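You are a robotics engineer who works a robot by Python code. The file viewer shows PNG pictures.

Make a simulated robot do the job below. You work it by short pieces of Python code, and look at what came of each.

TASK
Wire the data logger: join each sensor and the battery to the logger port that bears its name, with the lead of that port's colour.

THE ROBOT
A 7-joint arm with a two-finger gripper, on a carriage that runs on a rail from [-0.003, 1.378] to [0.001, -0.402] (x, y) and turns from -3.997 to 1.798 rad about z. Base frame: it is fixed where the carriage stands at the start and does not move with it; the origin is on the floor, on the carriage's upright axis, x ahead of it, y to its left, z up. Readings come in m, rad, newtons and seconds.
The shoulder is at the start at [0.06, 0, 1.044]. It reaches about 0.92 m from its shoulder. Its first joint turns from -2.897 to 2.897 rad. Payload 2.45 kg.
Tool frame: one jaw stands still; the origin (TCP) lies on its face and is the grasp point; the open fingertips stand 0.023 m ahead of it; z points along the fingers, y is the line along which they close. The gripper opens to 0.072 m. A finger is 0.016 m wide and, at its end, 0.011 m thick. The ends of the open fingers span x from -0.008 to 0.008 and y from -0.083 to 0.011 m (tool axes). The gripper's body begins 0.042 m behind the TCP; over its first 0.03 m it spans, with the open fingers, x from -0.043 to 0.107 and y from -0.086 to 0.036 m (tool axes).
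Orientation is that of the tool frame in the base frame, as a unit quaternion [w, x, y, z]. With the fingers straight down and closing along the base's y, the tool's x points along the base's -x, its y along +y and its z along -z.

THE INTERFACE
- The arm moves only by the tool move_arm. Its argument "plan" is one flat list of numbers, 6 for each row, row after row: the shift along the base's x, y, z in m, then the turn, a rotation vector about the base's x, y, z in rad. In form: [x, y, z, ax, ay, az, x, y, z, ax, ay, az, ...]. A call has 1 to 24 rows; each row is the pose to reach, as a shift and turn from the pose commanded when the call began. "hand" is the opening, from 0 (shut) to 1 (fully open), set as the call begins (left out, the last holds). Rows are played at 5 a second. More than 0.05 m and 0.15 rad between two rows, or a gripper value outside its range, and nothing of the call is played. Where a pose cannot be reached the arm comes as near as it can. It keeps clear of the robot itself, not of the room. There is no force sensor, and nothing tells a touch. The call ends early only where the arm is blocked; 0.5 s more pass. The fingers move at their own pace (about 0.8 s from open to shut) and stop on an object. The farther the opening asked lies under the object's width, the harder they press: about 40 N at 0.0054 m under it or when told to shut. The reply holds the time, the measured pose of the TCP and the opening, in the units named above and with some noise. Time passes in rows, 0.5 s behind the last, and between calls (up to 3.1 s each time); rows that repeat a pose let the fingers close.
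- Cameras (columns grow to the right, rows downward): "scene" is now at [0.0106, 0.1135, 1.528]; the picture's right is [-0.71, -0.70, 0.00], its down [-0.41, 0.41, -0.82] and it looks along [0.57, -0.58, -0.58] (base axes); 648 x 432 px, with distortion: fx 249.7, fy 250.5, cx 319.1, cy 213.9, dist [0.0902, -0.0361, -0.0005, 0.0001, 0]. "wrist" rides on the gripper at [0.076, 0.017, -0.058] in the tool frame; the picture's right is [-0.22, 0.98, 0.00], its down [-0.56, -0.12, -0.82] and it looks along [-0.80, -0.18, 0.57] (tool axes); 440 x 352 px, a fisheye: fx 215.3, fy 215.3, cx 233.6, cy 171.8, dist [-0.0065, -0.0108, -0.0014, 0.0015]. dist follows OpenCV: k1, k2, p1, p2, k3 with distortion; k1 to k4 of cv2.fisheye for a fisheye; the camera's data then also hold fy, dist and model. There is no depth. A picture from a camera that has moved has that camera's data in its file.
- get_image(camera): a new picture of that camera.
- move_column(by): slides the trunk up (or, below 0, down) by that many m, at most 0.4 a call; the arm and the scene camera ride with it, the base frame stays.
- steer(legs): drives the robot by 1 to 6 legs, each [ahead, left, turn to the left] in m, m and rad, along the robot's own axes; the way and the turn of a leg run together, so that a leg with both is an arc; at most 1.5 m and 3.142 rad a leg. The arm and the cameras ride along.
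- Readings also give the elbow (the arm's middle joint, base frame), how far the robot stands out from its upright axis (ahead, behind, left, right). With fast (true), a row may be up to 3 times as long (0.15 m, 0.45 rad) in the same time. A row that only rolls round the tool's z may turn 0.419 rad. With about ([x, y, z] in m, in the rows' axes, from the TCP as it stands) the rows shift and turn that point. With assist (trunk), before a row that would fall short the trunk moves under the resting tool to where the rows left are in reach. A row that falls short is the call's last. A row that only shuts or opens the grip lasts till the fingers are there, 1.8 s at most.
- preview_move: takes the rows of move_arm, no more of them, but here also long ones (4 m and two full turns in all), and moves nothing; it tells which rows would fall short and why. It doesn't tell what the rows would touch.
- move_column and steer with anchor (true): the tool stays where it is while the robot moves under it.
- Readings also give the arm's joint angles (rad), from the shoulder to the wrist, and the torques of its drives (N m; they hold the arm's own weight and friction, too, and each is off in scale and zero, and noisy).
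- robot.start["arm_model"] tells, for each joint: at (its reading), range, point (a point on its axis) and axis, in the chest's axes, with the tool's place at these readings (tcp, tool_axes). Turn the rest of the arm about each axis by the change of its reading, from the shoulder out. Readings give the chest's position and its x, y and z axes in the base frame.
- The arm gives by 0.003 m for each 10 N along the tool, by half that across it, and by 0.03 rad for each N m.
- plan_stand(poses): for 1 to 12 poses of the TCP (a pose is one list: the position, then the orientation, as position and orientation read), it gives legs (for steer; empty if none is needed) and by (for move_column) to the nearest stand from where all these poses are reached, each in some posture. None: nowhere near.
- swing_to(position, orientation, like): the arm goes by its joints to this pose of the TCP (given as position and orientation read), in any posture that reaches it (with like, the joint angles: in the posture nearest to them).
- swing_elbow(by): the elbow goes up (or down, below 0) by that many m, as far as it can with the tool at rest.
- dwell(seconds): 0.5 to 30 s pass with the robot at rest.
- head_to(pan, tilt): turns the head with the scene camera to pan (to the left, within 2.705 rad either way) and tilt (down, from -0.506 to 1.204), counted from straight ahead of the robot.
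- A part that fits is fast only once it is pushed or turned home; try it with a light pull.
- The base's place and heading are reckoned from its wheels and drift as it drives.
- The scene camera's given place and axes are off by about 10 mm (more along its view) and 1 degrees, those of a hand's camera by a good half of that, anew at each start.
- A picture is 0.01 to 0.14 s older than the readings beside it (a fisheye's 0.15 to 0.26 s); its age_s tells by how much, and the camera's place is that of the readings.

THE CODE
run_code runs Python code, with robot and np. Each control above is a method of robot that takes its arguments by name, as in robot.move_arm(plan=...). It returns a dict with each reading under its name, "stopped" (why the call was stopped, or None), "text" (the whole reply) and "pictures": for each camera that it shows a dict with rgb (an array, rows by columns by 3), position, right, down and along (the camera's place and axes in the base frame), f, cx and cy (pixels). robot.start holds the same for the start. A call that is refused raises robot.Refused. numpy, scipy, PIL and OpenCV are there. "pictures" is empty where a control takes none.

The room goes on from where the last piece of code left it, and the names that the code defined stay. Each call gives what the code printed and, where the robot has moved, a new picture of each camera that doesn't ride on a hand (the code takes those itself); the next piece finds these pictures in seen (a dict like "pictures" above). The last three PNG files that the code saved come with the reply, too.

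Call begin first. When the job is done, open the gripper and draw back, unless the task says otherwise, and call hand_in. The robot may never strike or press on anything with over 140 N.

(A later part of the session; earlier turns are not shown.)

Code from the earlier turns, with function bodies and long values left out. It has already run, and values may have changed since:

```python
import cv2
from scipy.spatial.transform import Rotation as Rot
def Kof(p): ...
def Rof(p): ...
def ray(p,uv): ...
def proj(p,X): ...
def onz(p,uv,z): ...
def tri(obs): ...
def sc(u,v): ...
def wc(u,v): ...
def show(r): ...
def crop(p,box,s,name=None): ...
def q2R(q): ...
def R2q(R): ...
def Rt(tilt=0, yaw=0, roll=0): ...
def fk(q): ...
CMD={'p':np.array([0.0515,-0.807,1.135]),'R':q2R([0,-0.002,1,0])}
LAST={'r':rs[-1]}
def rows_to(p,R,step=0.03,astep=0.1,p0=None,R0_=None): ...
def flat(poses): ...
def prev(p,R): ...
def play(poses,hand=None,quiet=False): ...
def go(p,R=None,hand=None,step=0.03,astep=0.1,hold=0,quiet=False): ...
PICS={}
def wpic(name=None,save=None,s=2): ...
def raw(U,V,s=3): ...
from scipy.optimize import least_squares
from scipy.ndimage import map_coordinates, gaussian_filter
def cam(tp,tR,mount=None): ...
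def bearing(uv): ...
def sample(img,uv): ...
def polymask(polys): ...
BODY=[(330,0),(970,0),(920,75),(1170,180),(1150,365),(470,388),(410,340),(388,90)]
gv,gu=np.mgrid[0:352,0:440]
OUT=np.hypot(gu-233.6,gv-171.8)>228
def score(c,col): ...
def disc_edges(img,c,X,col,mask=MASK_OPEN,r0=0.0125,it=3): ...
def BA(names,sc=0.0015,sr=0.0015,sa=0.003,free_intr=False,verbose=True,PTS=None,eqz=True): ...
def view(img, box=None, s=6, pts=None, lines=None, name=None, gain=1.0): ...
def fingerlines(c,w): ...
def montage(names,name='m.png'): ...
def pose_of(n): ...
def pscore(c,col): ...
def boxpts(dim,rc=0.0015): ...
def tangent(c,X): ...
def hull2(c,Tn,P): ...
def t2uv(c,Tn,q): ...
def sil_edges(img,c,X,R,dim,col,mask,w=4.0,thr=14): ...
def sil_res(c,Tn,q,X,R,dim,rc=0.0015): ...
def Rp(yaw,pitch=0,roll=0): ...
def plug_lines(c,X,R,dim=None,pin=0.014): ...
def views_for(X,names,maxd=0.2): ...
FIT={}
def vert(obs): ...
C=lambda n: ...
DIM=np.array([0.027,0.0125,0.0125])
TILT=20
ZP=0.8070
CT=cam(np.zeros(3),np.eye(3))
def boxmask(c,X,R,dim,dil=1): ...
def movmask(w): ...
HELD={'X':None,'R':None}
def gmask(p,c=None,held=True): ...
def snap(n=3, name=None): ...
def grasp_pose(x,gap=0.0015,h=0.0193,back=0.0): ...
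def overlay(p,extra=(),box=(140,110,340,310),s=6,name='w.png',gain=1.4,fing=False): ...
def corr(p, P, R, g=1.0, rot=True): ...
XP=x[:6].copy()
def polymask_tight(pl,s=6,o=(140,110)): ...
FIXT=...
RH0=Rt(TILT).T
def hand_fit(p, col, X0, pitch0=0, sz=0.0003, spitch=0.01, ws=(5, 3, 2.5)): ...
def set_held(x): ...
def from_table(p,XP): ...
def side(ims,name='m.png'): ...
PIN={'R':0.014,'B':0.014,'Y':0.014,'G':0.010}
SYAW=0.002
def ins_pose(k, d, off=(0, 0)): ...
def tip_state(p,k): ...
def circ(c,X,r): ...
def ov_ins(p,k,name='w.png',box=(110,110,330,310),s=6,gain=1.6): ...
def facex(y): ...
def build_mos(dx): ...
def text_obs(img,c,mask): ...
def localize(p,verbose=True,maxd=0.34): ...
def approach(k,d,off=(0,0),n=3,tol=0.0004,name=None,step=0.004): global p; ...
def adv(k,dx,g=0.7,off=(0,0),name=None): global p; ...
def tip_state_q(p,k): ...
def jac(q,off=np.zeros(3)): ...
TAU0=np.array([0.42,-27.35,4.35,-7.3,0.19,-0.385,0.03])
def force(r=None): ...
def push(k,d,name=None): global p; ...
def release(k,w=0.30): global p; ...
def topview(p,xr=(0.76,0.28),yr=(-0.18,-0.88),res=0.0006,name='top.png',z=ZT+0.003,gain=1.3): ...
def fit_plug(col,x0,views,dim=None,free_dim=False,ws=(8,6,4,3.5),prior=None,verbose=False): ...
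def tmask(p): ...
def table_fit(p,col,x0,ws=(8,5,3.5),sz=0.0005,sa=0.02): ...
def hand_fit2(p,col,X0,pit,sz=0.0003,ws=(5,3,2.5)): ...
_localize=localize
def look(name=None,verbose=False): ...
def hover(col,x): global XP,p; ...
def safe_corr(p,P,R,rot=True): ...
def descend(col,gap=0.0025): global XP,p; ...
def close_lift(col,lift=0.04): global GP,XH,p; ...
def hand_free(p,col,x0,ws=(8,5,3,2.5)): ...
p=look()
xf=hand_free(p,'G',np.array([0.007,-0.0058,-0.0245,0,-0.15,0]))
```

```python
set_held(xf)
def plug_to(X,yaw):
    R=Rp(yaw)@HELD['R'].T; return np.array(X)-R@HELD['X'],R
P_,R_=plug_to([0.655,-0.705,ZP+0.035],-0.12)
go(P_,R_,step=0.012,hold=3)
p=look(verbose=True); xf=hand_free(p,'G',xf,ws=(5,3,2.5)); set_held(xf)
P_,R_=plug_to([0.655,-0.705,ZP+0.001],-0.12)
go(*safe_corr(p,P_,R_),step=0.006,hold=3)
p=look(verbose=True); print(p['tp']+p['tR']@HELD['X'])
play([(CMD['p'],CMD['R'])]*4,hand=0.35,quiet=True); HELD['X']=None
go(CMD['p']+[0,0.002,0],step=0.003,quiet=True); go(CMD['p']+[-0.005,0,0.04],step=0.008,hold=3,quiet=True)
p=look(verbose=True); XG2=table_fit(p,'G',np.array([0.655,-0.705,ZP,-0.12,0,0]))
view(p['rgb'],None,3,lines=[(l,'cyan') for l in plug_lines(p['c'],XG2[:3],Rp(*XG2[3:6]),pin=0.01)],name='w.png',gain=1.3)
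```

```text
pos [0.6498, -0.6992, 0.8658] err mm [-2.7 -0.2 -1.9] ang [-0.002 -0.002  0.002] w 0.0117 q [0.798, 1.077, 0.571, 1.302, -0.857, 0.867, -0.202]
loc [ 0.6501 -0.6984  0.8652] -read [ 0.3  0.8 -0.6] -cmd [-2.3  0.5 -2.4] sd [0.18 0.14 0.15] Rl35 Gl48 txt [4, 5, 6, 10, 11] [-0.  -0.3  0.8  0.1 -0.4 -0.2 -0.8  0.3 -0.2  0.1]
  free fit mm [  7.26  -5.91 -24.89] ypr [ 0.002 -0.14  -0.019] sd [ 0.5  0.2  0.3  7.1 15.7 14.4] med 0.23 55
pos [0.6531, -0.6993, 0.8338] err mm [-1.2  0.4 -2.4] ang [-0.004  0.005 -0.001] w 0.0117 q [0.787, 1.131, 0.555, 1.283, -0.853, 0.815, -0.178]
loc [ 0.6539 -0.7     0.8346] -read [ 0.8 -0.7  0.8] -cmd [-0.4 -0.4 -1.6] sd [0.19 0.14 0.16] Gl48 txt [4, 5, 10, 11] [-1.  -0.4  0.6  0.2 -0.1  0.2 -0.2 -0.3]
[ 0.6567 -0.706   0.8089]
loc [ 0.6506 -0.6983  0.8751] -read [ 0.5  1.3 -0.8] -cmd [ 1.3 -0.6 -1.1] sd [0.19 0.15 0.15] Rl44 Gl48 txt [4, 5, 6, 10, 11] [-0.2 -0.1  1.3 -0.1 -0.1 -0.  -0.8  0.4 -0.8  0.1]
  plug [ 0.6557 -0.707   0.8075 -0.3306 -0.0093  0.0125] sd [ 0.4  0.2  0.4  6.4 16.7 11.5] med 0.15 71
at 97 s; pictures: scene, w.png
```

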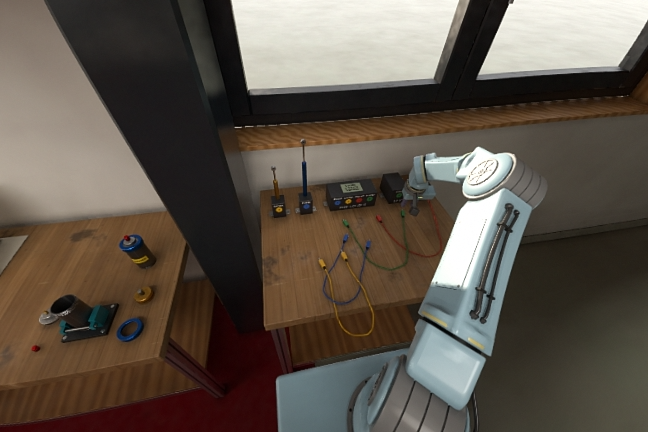

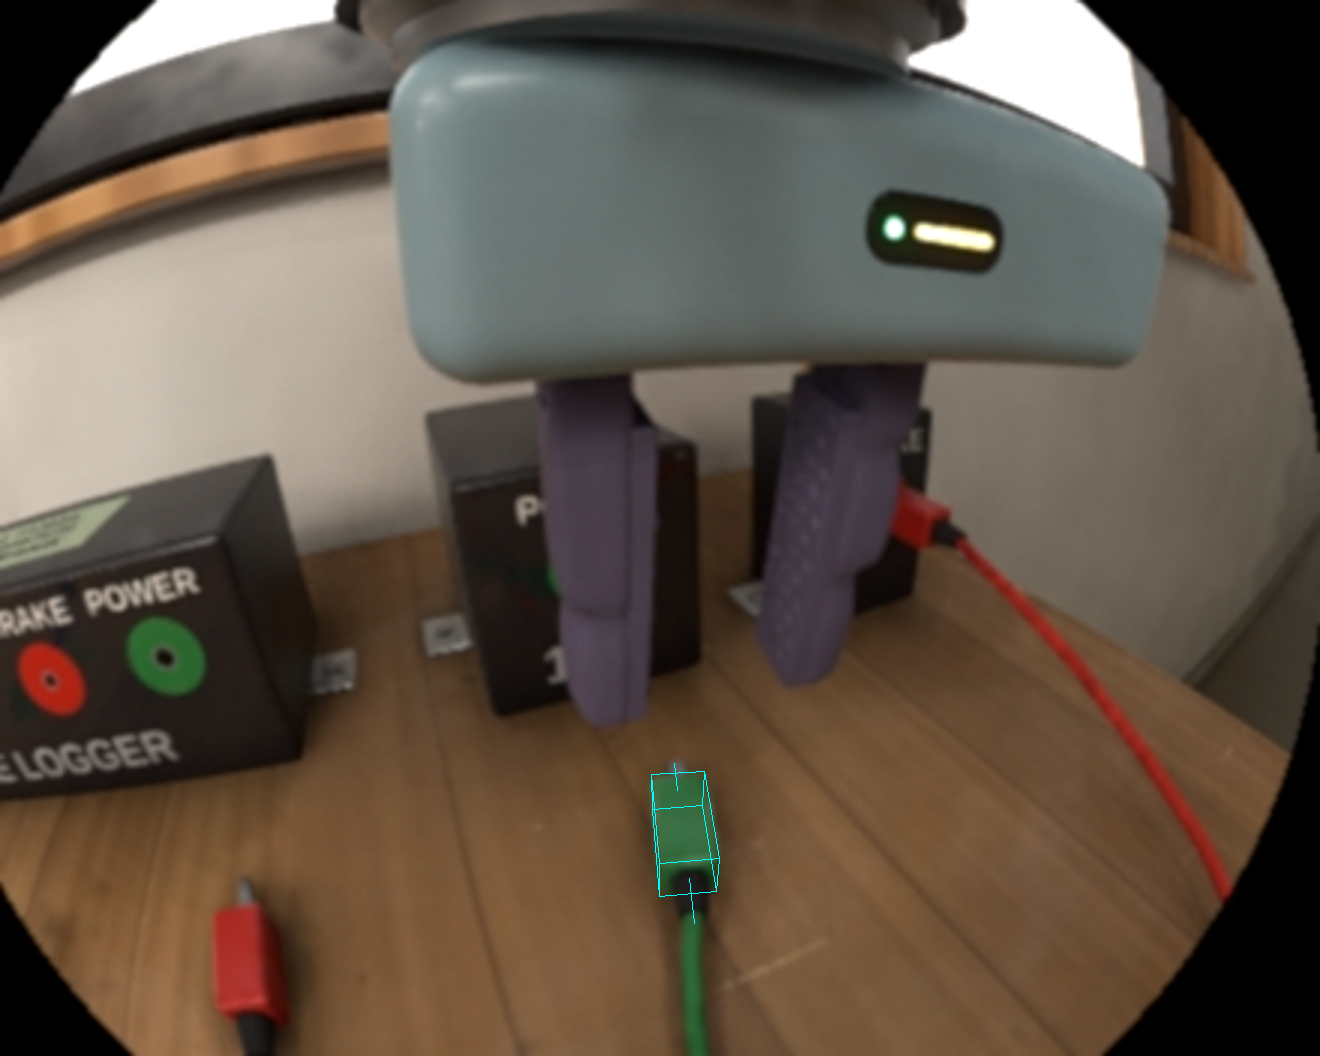

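```python
def close_lift(col,lift=0.04):
    global p,XH,GP
    P_,R_=grasp_pose(XP,gap=0.0012)
    go(*safe_corr(p,P_,R_,rot=False),step=0.003,hold=3,quiet=True)
    p=look(); print('  err',np.round((p['tp']-P_)*1000,1),LAST['r']['joint torques'])
    r=play([(CMD['p'],CMD['R'])]*8,hand=0.0,quiet=True); print('  width',r['gripper_width'],r['joint torques'])
    LAST['r']=robot.dwell(seconds=1.0)
    p=look(verbose=True); GP=p
    X0,pit=from_table(p,XP); print('  from table',np.round(X0*1000,2),round(pit,3),'w',LAST['r']['gripper_width'])
    X0[2]+=0.0006
    XH=hand_fit2(p,col,X0,pit); set_held(XH); HELD['col']=col; HELD['X0']=X0; HELD['pit']=pit
    hand_free(p,col,XH,ws=(3,2.5))
    hl=[(l,'cyan') for l in plug_lines(CT,HELD['X'],HELD['R'],pin=PIN[col])]
    I1=view(p['rgb'],(195,190,265,265),9,lines=hl,gain=1.5)
    go(CMD['p']+[0,0,0.006],step=0.0015,hold=2,quiet=True)
    p=look(); hand_free(p,col,XH)
    go(CMD['p']+[0,0,lift-0.006],step=0.005,hold=3,quiet=True)
    p=look(); hand_free(p,col,XH); print('  w',LAST['r']['gripper_width'])
    side([I1,view(p['rgb'],(195,190,265,265),9,lines=hl,gain=1.5)],'g.png')
hover('R',FIT['R1'][:6]); descend('R')
```

```text
loc [ 0.6302 -0.598   0.863 ] -read [-0.5  0.7  0.5] -cmd [-2. -1.  1.] sd [0.24 0.14 0.17] Bl48 Yl48 Rl48 Gl25 txt [3, 4, 5, 9, 10] [ 0.  -0.1 -0.3  0.2  0.1 -0.5 -0.1  0.1  0.   0.5]
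  plug [ 0.6459 -0.6047  0.8067  0.0911 -0.0087 -0.0174] sd [ 0.5  0.1  0.4  7.3 12.9 13.2] med 0.15 70
loc [ 0.6397 -0.5964  0.8445] -read [ 1.  -0.1  0.9] -cmd [-0.4 -0.7  1.2] sd [0.09 0.11 0.13] Bl48 Yl48 Rl48 Gs27 txt [2, 3, 4, 5, 6, 8, 9, 10] [ 0.9 -0.1  0.2  0.2 -0.1  0.2  0.3  0.2 -1.  -0.3 -0.4 -0.4 -0.2 -0.1  0.   0.1]
  plug [ 0.6463 -0.6046  0.8066  0.1004 -0.0043 -0.0103] sd [ 0.5  0.1  0.3  6.7 11.5 13.5] med 0.14 72
loc [ 0.6384 -0.5958  0.8285] -read [-0.2  0.3 -0.3] -cmd [-0.4  0.  -0.6] sd [0.16 0.13 0.15] Bl48 Yl48 Rl48 Gs20 txt [3, 4, 8, 9, 10] [ 0.2  1.  -0.4  0.1 -0.1 -0.4 -0.2 -0.5  0.  -0.2]
  plug [ 0.646  -0.6044  0.8067  0.1114 -0.0137 -0.0091] sd [ 0.5  0.1  0.3  9.4 10.2 14.7] med 0.13 56
  err [-0.   0.8 -1.8]
at 101 s; pictures: scene, w.png, d.png
```

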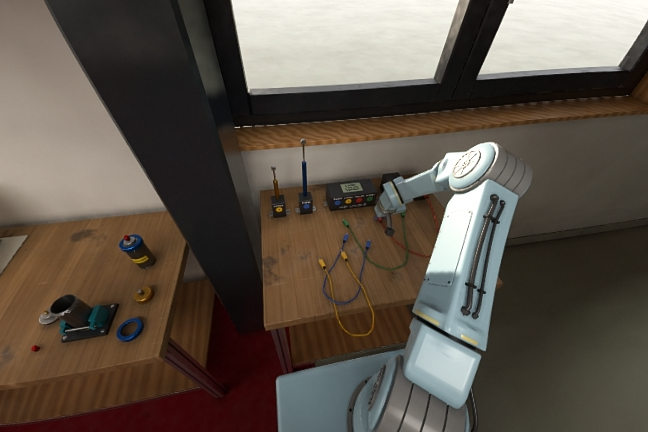

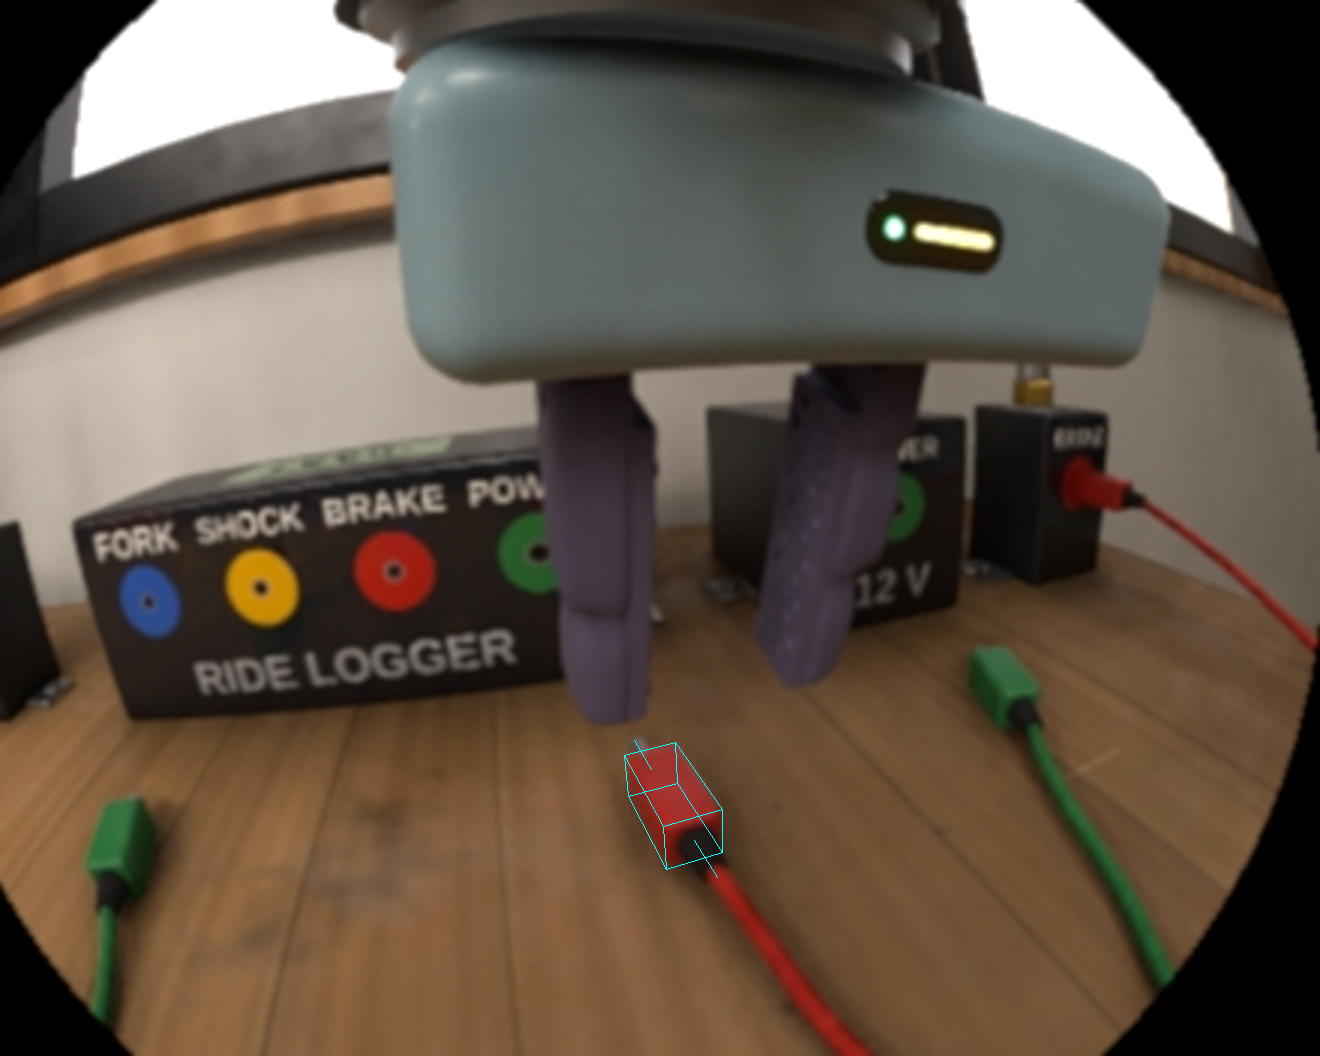

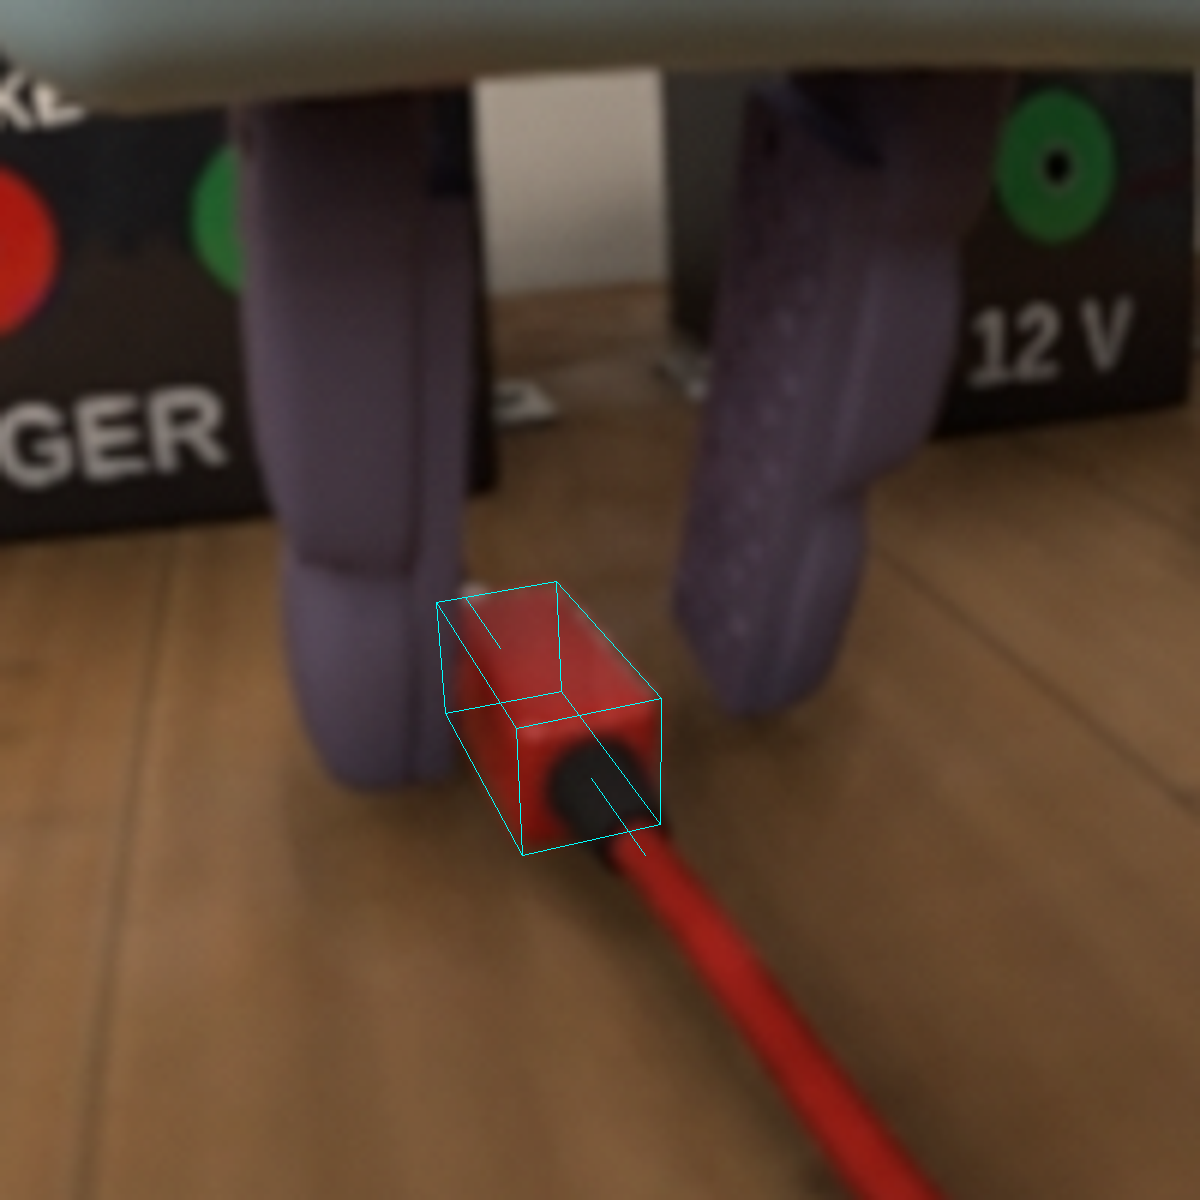

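```python
close_lift('R')
```

```text
err [-0.3  0.5 -0.2] [0.4, -22.5, 4.29, -5.97, 0.11, -0.34, -0.01]
  width 0.0115 [0.22, -22.61, 4.29, -6.12, 0.13, -0.32, -0.02]
loc [ 0.638  -0.5973  0.826 ] -read [0.4 1.1 0.4] -cmd [-0.8  0.5 -0.8] sd [0.13 0.13 0.15] Bl48 Yl48 Rl48 Gs32 txt [3, 4, 8, 9, 10] [ 0.5  0.9 -0.6  0.3 -0.  -0.7 -0.4 -0.5  0.1 -0.4]
  from table [  7.29  -6.   -19.06] 0.001 w 0.0115
  hand fit mm [  5.93  -5.79 -18.55] ypr [ 0.003  0.003 -0.002] med 0.23 49
  free fit mm [  6.2   -5.75 -18.69] ypr [ 0.021 -0.004 -0.013] sd [ 0.5  0.2  0.3  7.5 11.7 15.1] med 0.19 48
  free fit mm [  6.02  -5.76 -18.58] ypr [ 0.017 -0.008 -0.016] sd [ 0.5  0.2  0.3  7.4 11.5 14.9] med 0.14 48
  free fit mm [  6.18  -5.88 -18.82] ypr [ 0.014  0.006 -0.013] sd [ 0.5  0.2  0.3  7.5 11.7 15.2] med 0.22 48
  w 0.0115
at 109 s; pictures: scene, g.png
```

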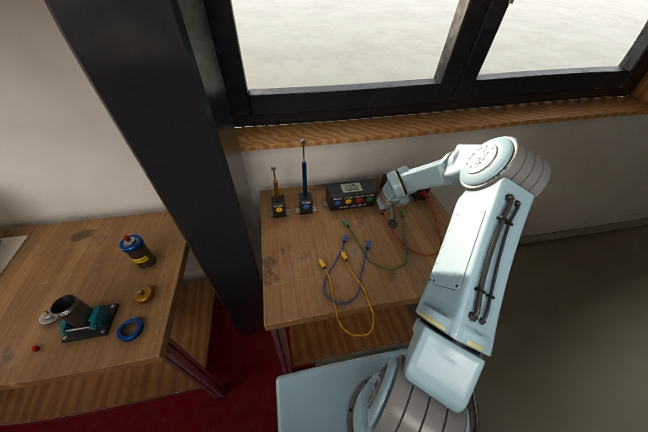

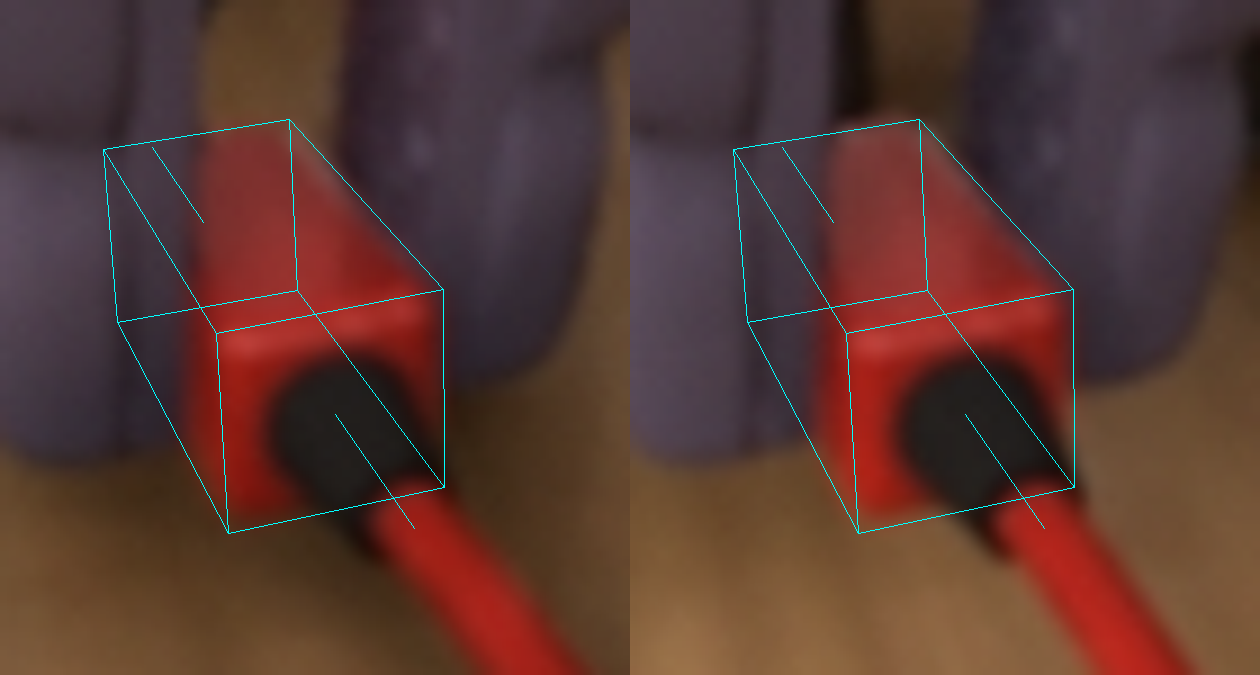

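```python
def state(k):
    e=tip_state_q(p,k); ypr=Rot.from_matrix(Rp(SYAW).T@p['tR']@HELD['R']).as_euler('ZYX')
    print('tip',np.round(e*1000,2),'lag',np.round((p['cmd_p']-p['tp'])*1000,1),'ypr',np.round(ypr,3),'w',LAST['r']['gripper_width']); return e
def line_up(k,via=(),step=0.012):
    global p,TAU0
    for P_,R_ in via: go(P_,R_,step=step,quiet=True)
    P_,R_=ins_pose(k,0.018); go(P_,R_,step=step,hold=3,quiet=True)
    p=look(verbose=True); state(k); xf=hand_free(p,HELD['col'],HELD['x'])
    if abs(xf[2]-HELD['x'][2])>0.001 or abs(xf[4]-HELD['x'][4])>0.04: print('PLUG MOVED IN HAND'); ov_ins(p,k); return False
    P_,R_=ins_pose(k,0.007); go(*corr(p,P_,R_),step=0.004,hold=3,quiet=True); p=look(); state(k)
    P_,R_=ins_pose(k,0.002); T=[]
    for i in range(5):
        go(*corr(p,P_,R_,g=1 if i==0 else 0.8,rot=(i==0)),step=0.002,hold=2,quiet=True); p=look(); e=state(k); T.append(LAST['r']['joint torques'])
        if np.hypot(e[1],e[2])<0.0004 and i>0: break
    TAU0=np.mean(T,0); _localize(p); ov_ins(p,k); return True
def push(k,d,name=None):
    global p
    go(CMD['p']+Rp(SYAW)@np.array(d),step=0.0015,hold=2,quiet=True)
    p=look(name=name); e=tip_state_q(p,k); F=force()
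    ypr=Rot.from_matrix(Rp(SYAW).T@p['tR']@HELD['R']).as_euler('ZYX')
    print('tip',np.round(e*1000,2),'lag',np.round((p['cmd_p']-p['tp'])*1000,1),'F',np.round(F,1),'ypr',np.round(ypr,3),'w',LAST['r']['gripper_width']); return e,F
def insert(k,fmax=19):
    e=tip_state_q(p,k); L=PIN[HELD['col']]
    for i in range(22):
        lat=-0.6*e[1:] if e[0]<0.0005 else (0,0)
        e,F=push(k,[0.0018 if e[0]<L-0.002 else 0.0013,*lat])
        if e[0]<0.003 and F[0]>10: print('BLOCKED at the mouth'); ov_ins(p,k); return False
        if F[0]>fmax: break
    ov_ins(p,k); return e[0]>L-0.002
x=XH.copy(); x[0]+=0.001; set_held(x)
line_up('Rl')
```

```text
loc [ 0.668  -0.5353  0.8631] -read [-0.1  0.8 -1.1] -cmd [-0.8  1.1 -0.8] sd [0.14 0.09 0.1 ] Bl48 Yl48 Gs48 txt [2, 3, 4, 8, 9] [ 1.3  0.  -0.4  0.4 -0.8 -0.7  0.1  0.  -0.5  0.1]
tip [-18.8    1.18  -0.82] lag [ 0.8 -1.1  0.8] ypr [0.001 0.    0.001] w 0.0115
  free fit mm [  6.02  -5.86 -18.73] ypr [ 0.009  0.003 -0.013] sd [ 0.5  0.2  0.3  7.5 12.3 15.2] med 0.16 46
tip [-6.64 -0.56 -0.38] lag [ 0.4 -0.5  1.2] ypr [0.    0.    0.001] w 0.0115
tip [-1.95 -0.6   0.45] lag [0.4 0.1 0.7] ypr [0.    0.    0.002] w 0.0115
tip [-2.11 -0.67  0.44] lag [0.5 0.7 0.3] ypr [0.001 0.    0.002] w 0.0115
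tip [-1.84  0.39  0.29] lag [0.3 0.2 0.1] ypr [0.001 0.001 0.002] w 0.0115
tip [-1.86  0.32  0.39] lag [ 0.2  0.  -0.3] ypr [0.001 0.001 0.001] w 0.0115
tip [-1.85  0.27 -0.71] lag [ 0.1 -0.1  0.5] ypr [0.001 0.    0.002] w 0.0115
loc [ 0.685  -0.5362  0.8632] -read [ 0.2  1.3 -0.8] -cmd [-0.1  0.1 -0.5] sd [0.1  0.07 0.07] Bl48 Yl48 Gs46 txt [2, 3, 4, 5, 8, 9, 10] [ 1.  -0.2 -0.  -0.1 -0.4  0.1 -1.   0.4 -0.1  0.2 -0.1  0.3 -0.2 -0.9]
at 116 s; pictures: scene, w.png
```

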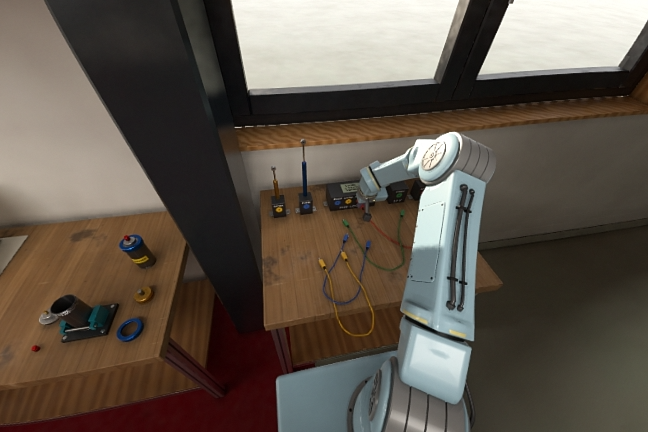

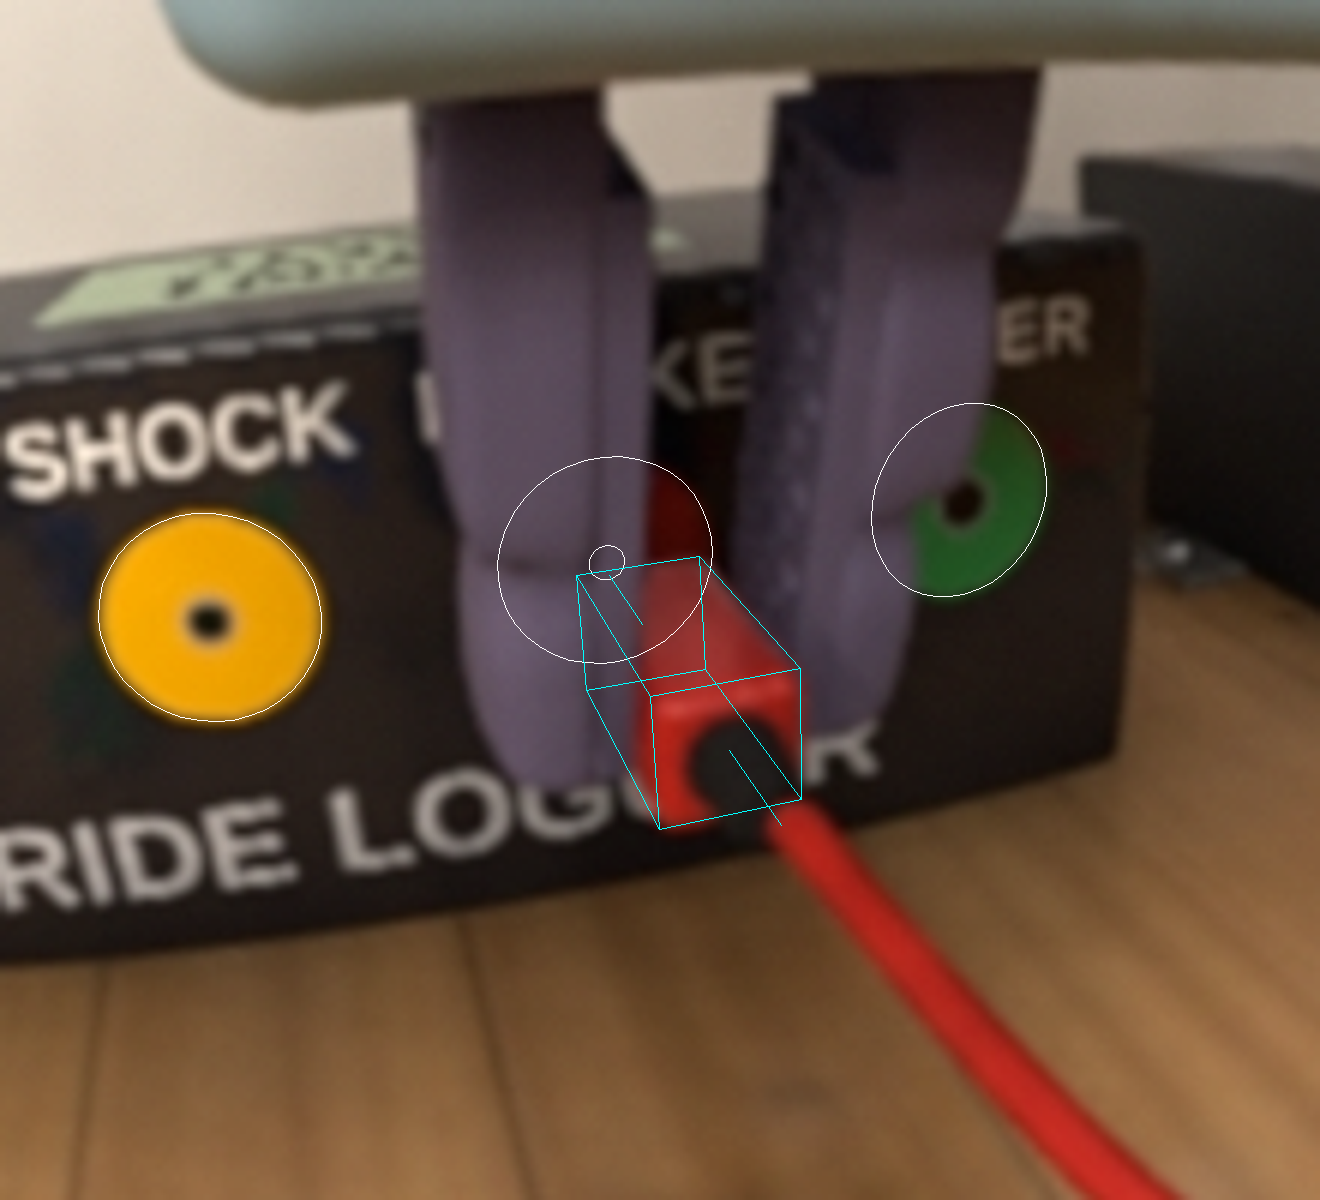

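```python
print(insert('Rl'))
```

```text
tip [-0.35 -0.06 -0.74] lag [0.4 0.  0.9] F [ 0.6 -0.3 -0.6] ypr [0.    0.001 0.002] w 0.0115
tip [ 0.77  0.63 -0.85] lag [ 1.  -0.6  1.5] F [ 0.4 -0.1 -0.4] ypr [0.    0.001 0.001] w 0.0115
tip [ 2.53  0.14 -0.36] lag [ 1.  -0.2  0.9] F [ 1.6 -0.5  0.2] ypr [0.    0.004 0.001] w 0.0115
tip [ 4.01  0.11 -0.37] lag [ 1.4 -0.1  0.9] F [ 2.8 -0.5  0.4] ypr [0.001 0.004 0.002] w 0.0115
tip [ 6.06  0.1  -0.34] lag [ 1.1 -0.1  0.9] F [ 2.7 -0.8  0.4] ypr [0.001 0.004 0.003] w 0.0115
tip [ 7.28  0.11 -0.35] lag [ 1.6 -0.1  0.8] F [ 3.5 -2.3  0.4] ypr [0.001 0.006 0.003] w 0.0115
tip [ 8.01  0.11 -0.32] lag [ 2.6 -0.1  0.7] F [ 5.6 -1.5  1. ] ypr [-0.     0.01   0.004] w 0.0115
tip [ 8.51  0.09 -0.33] lag [ 4.  -0.1  0.8] F [ 6.4 -1.4 -1.7] ypr [-0.001  0.006  0.003] w 0.0115
tip [10.62  0.09 -0.31] lag [ 3.7 -0.   0.7] F [ 8.6 -2.2 -1. ] ypr [0.001 0.008 0.004] w 0.0115
tip [12.16  0.1  -0.28] lag [ 3.8 -0.1  0.5] F [ 8.1 -2.2  1.1] ypr [-0.     0.012  0.004] w 0.0115
tip [12.75  0.11 -0.29] lag [ 4.5 -0.1  0.5] F [ 8.1 -2.1  1.1] ypr [-0.     0.013  0.004] w 0.0115
tip [13.73  0.1  -0.26] lag [ 4.9 -0.2  0.5] F [ 9.5 -2.4 -0.3] ypr [-0.002  0.011  0.003] w 0.0115
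tip [13.75  0.1  -0.25] lag [ 6.1 -0.2  0.5] F [12.2 -2.  -0.7] ypr [-0.003  0.012  0.003] w 0.0115
tip [13.77  0.08 -0.28] lag [ 7.4 -0.3  0.5] F [14.9 -1.2 -0.7] ypr [-0.006  0.014  0.001] w 0.0115
!! time: 128.5
position: [0.701, -0.537, 0.8651]
orientation: [0.167, 0.003, 0.986, 0.002]
gripper_width: 0.0115
joint angles: [0.534, 1.014, 0.506, 1.454, -0.862, 0.583, 0.136]
joint torques: [-0.88, -26.58, 5.42, -14.38, -0.44, -3.59, -0.07]
elbow: [0.3826, -0.564, 1.2318]
joints allow a turn about the tool's z of: [4.363, -3.316]
trunk travel left (down, up): [-0.527, 0.063]
robot x, y, heading: [0.0002, -0.3963, 0.006]
stands out: [0.725, 0.228, 1.986, 0.241]
chest position: [-0.0016, -0.3975, 1.0441]
chest axes: [[1.0, 0.0049, 0.0015], [-0.0049, 1.0, -0.0002], [-0.0015, 0.0002, 1.0]]
head pan, tilt: [-0.202, 0.799]
Traceback (most recent call last):
  File "code39", line 27, in insert
    e,F=push(k,[0.0018 if e[0]<L-0.002 else 0.0013,*lat])
        ~~~~^^^^^^^^^^^^^^^^^^^^^^^^^^^^^^^^^^^^^^^^^^^^^
  File "code39", line 19, in push
    go(CMD['p']+Rp(SYAW)@np.array(d),step=0.0015,hold=2,quiet=True)
    ~~^^^^^^^^^^^^^^^^^^^^^^^^^^^^^^^^^^^^^^^^^^^^^^^^^^^^^^^^^^^^^
  File "code6", line 33, in go
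    return play(ps,hand,quiet)
  File "code6", line 27, in play
    print('!!',r['text']); raise RuntimeError('move stopped/short')
                           ^^^^^^^^^^^^^^^^^^^^^^^^^^^^^^^^^^^^^^^^
RuntimeError: move stopped/short
at 129 s; pictures: scene
```

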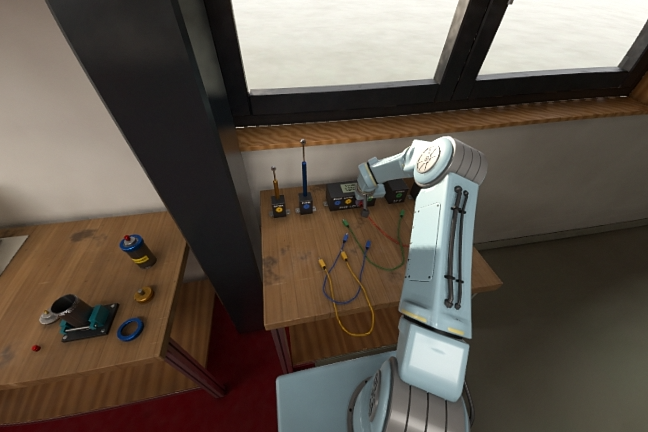

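```python
def play(poses,hand=None,quiet=False):
    while poses:
        ch,poses=poses[:24],poses[24:]
        kw={} if hand is None else {'hand':float(hand)}
        r=robot.move_arm(plan=flat(ch),**kw); LAST['r']=r
        CMD['p'],CMD['R']=ch[-1][0].copy(),ch[-1][1].copy()
        e=np.array(r['position'])-CMD['p']; ea=Rot.from_matrix(q2R(r['orientation'])@CMD['R'].T).as_rotvec()
        if r['stopped'] or np.linalg.norm(e)>0.012:
            print('!!',r['text']); raise RuntimeError('move stopped/short')
    if not quiet: print('pos',r['position'],'err mm',np.round(e*1000,1),'ang',np.round(ea,3),'w',r['gripper_width'],'q',r['joint angles'])
    return r
print(force())
def pull_test(k):
    global p
    p=look(); lag=(CMD['p']-p['tp'])[0]; e0=tip_state_q(p,k)[0]
    e,F=push(k,[-(lag-0.002),0,0])
    for i in range(4):
        if F[0]<-2.0: break
        e,F=push(k,[-0.0012,0,0])
    ok=e[0]>e0-0.0005; print('held the pull:',ok)
    e,F=push(k,[0.0035,0,0]); return ok
if pull_test('Rl'):
    release('Rl')
    go([0.63,-0.50,0.90],Rt(10,0),step=0.015,hold=3)
    p=look(verbose=True); view(p['rgb'],None,3,name='w.png',gain=1.3)
```

```text
[19.6777 -2.2679 -0.6715]
tip [13.69  0.1  -0.15] lag [ 2.5 -0.2  0.8] F [ 3.3 -0.6 -0.1] ypr [-0.003 -0.     0.001] w 0.0115
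tip [13.7   0.1  -0.16] lag [ 1.3 -0.2  0.9] F [ 2.6 -0.7  0.4] ypr [-0.004 -0.001  0.001] w 0.0115
tip [13.67  0.12 -0.14] lag [ 0.1 -0.2  0.9] F [-0.4 -2.4  1. ] ypr [-0.002 -0.003  0.001] w 0.0115
tip [13.61  0.11 -0.14] lag [-0.9 -0.1  1. ] F [-5.3 -1.8  1.7] ypr [ 0.    -0.006  0.001] w 0.0115
held the pull: True
tip [13.66  0.1  -0.19] lag [ 2.4 -0.2  0.8] F [ 4.2 -1.8 -0. ] ypr [-0.001  0.001  0.001] w 0.0115
pos [0.6268, -0.5007, 0.8994] err mm [-3.2 -0.7 -0.6] ang [ 0.002  0.    -0.004] w 0.0215 q [0.55, 0.853, 0.548, 1.682, -0.859, 0.71, 0.168]
loc [ 0.6287 -0.4996  0.8986] -read [ 1.9  1.1 -0.8] -cmd [-1.3  0.4 -1.4] sd [0.22 0.16 0.18] Bs48 Bl48 txt [2, 3, 4] [ 0.6  0.  -0.3 -0.4 -0.2  0.1]
at 139 s; pictures: scene, w.png
```

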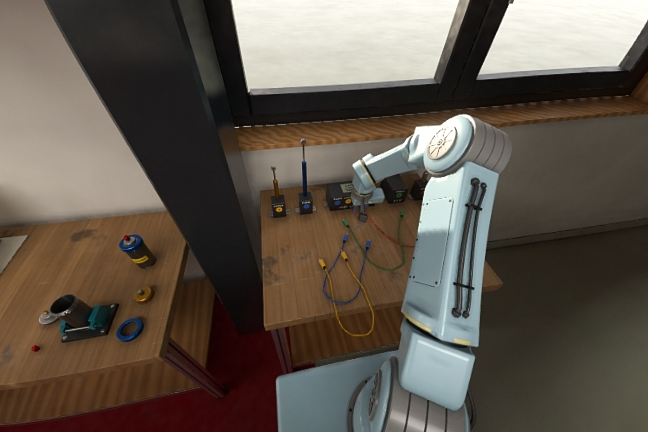

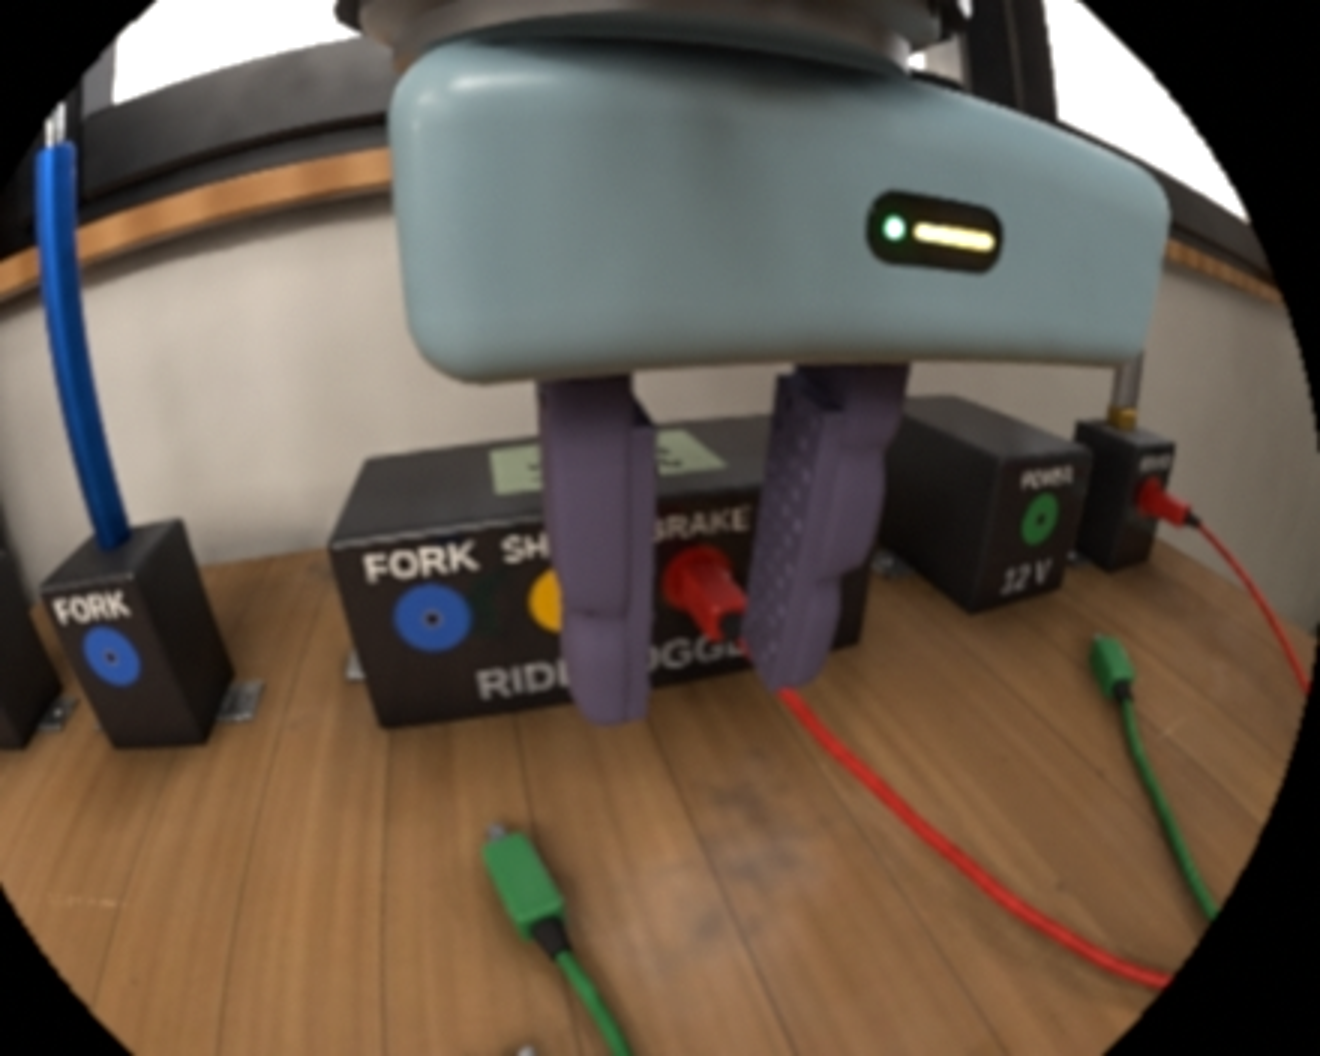

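```python
def blob_init(p,col,near,yaw):
    x=np.r_[near[:2],ZP,yaw,0,0]; s=gaussian_filter(pscore(p['rgb'].astype(float),col),1.0)
    m=((s>0.4*np.percentile(s[~gmask(p)],99.8))&~gmask(p)).astype(np.uint8)
    dt=cv2.distanceTransform(m,cv2.DIST_L2,3); uv=proj(p['c'],x[:3])
    dt[np.hypot(gu-uv[0],gv-uv[1])>45]=0
    core=dt>0.7*dt.max(); c=(gu[core].mean(),gv[core].mean()); x[:3]=onz(p['c'],c,ZP); return x
x=table_fit(p,'G',blob_init(p,'G',FIT['G1'][:3],0.27))
hover('G',x); descend('G')
```

```text
plug [ 0.6437 -0.4701  0.8067  0.257   0.0144 -0.008 ] sd [ 0.4  0.1  0.5  8.1 18.6 13. ] med 0.13 68
loc [ 0.6278 -0.4661  0.8621] -read [ 1.1 -0.1 -0.6] -cmd [-1.3 -0.1  0.1] sd [0.15 0.13 0.16] Ys48 Bs48 Yl25 Gl43 txt [2, 3, 4, 8, 9] [ 6.9  2.6 -0.2 -1.  -4.2 -0.5  0.4  0.2 -0.6  0.7]
  plug [ 0.6436 -0.4699  0.8068  0.25    0.0004 -0.0113] sd [ 0.5  0.1  0.4  7.  13.4 12.6] med 0.11 68
loc [ 0.6358 -0.464   0.8428] -read [ 0.5 -0.5  0.1] -cmd [-0.  -0.9 -1.3] sd [0.1  0.12 0.14] Ys48 Bs48 Yl25 Gl37 txt [2, 3, 4, 5, 8, 10] [-1.9  1.  -0.5  0.  -2.   1.   0.5  0.   0.3 -0.7  1.1 -0.3]
  plug [ 0.6433 -0.4698  0.8069  0.2574 -0.0047 -0.0077] sd [ 0.5  0.1  0.3  6.7 11.9 13.7] med 0.14 70
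loc [ 0.6344 -0.4628  0.833 ] -read [ 0.5  0.2 -1. ] -cmd [ 0.2 -0.5  1.4] sd [0.11 0.14 0.16] Ys48 Bs48 Yl20 Gl34 txt [5, 8, 10] [-0.2 -1.2  0.2 -0.1  0.5  0.5]
  plug [ 0.6431 -0.4699  0.8071  0.2693 -0.0052  0.0008] sd [ 0.5  0.1  0.3  9.1 10.4 14.8] med 0.13 60
  err [0.2 0.4 2.7]
at 143 s; pictures: scene, w.png, d.png
```

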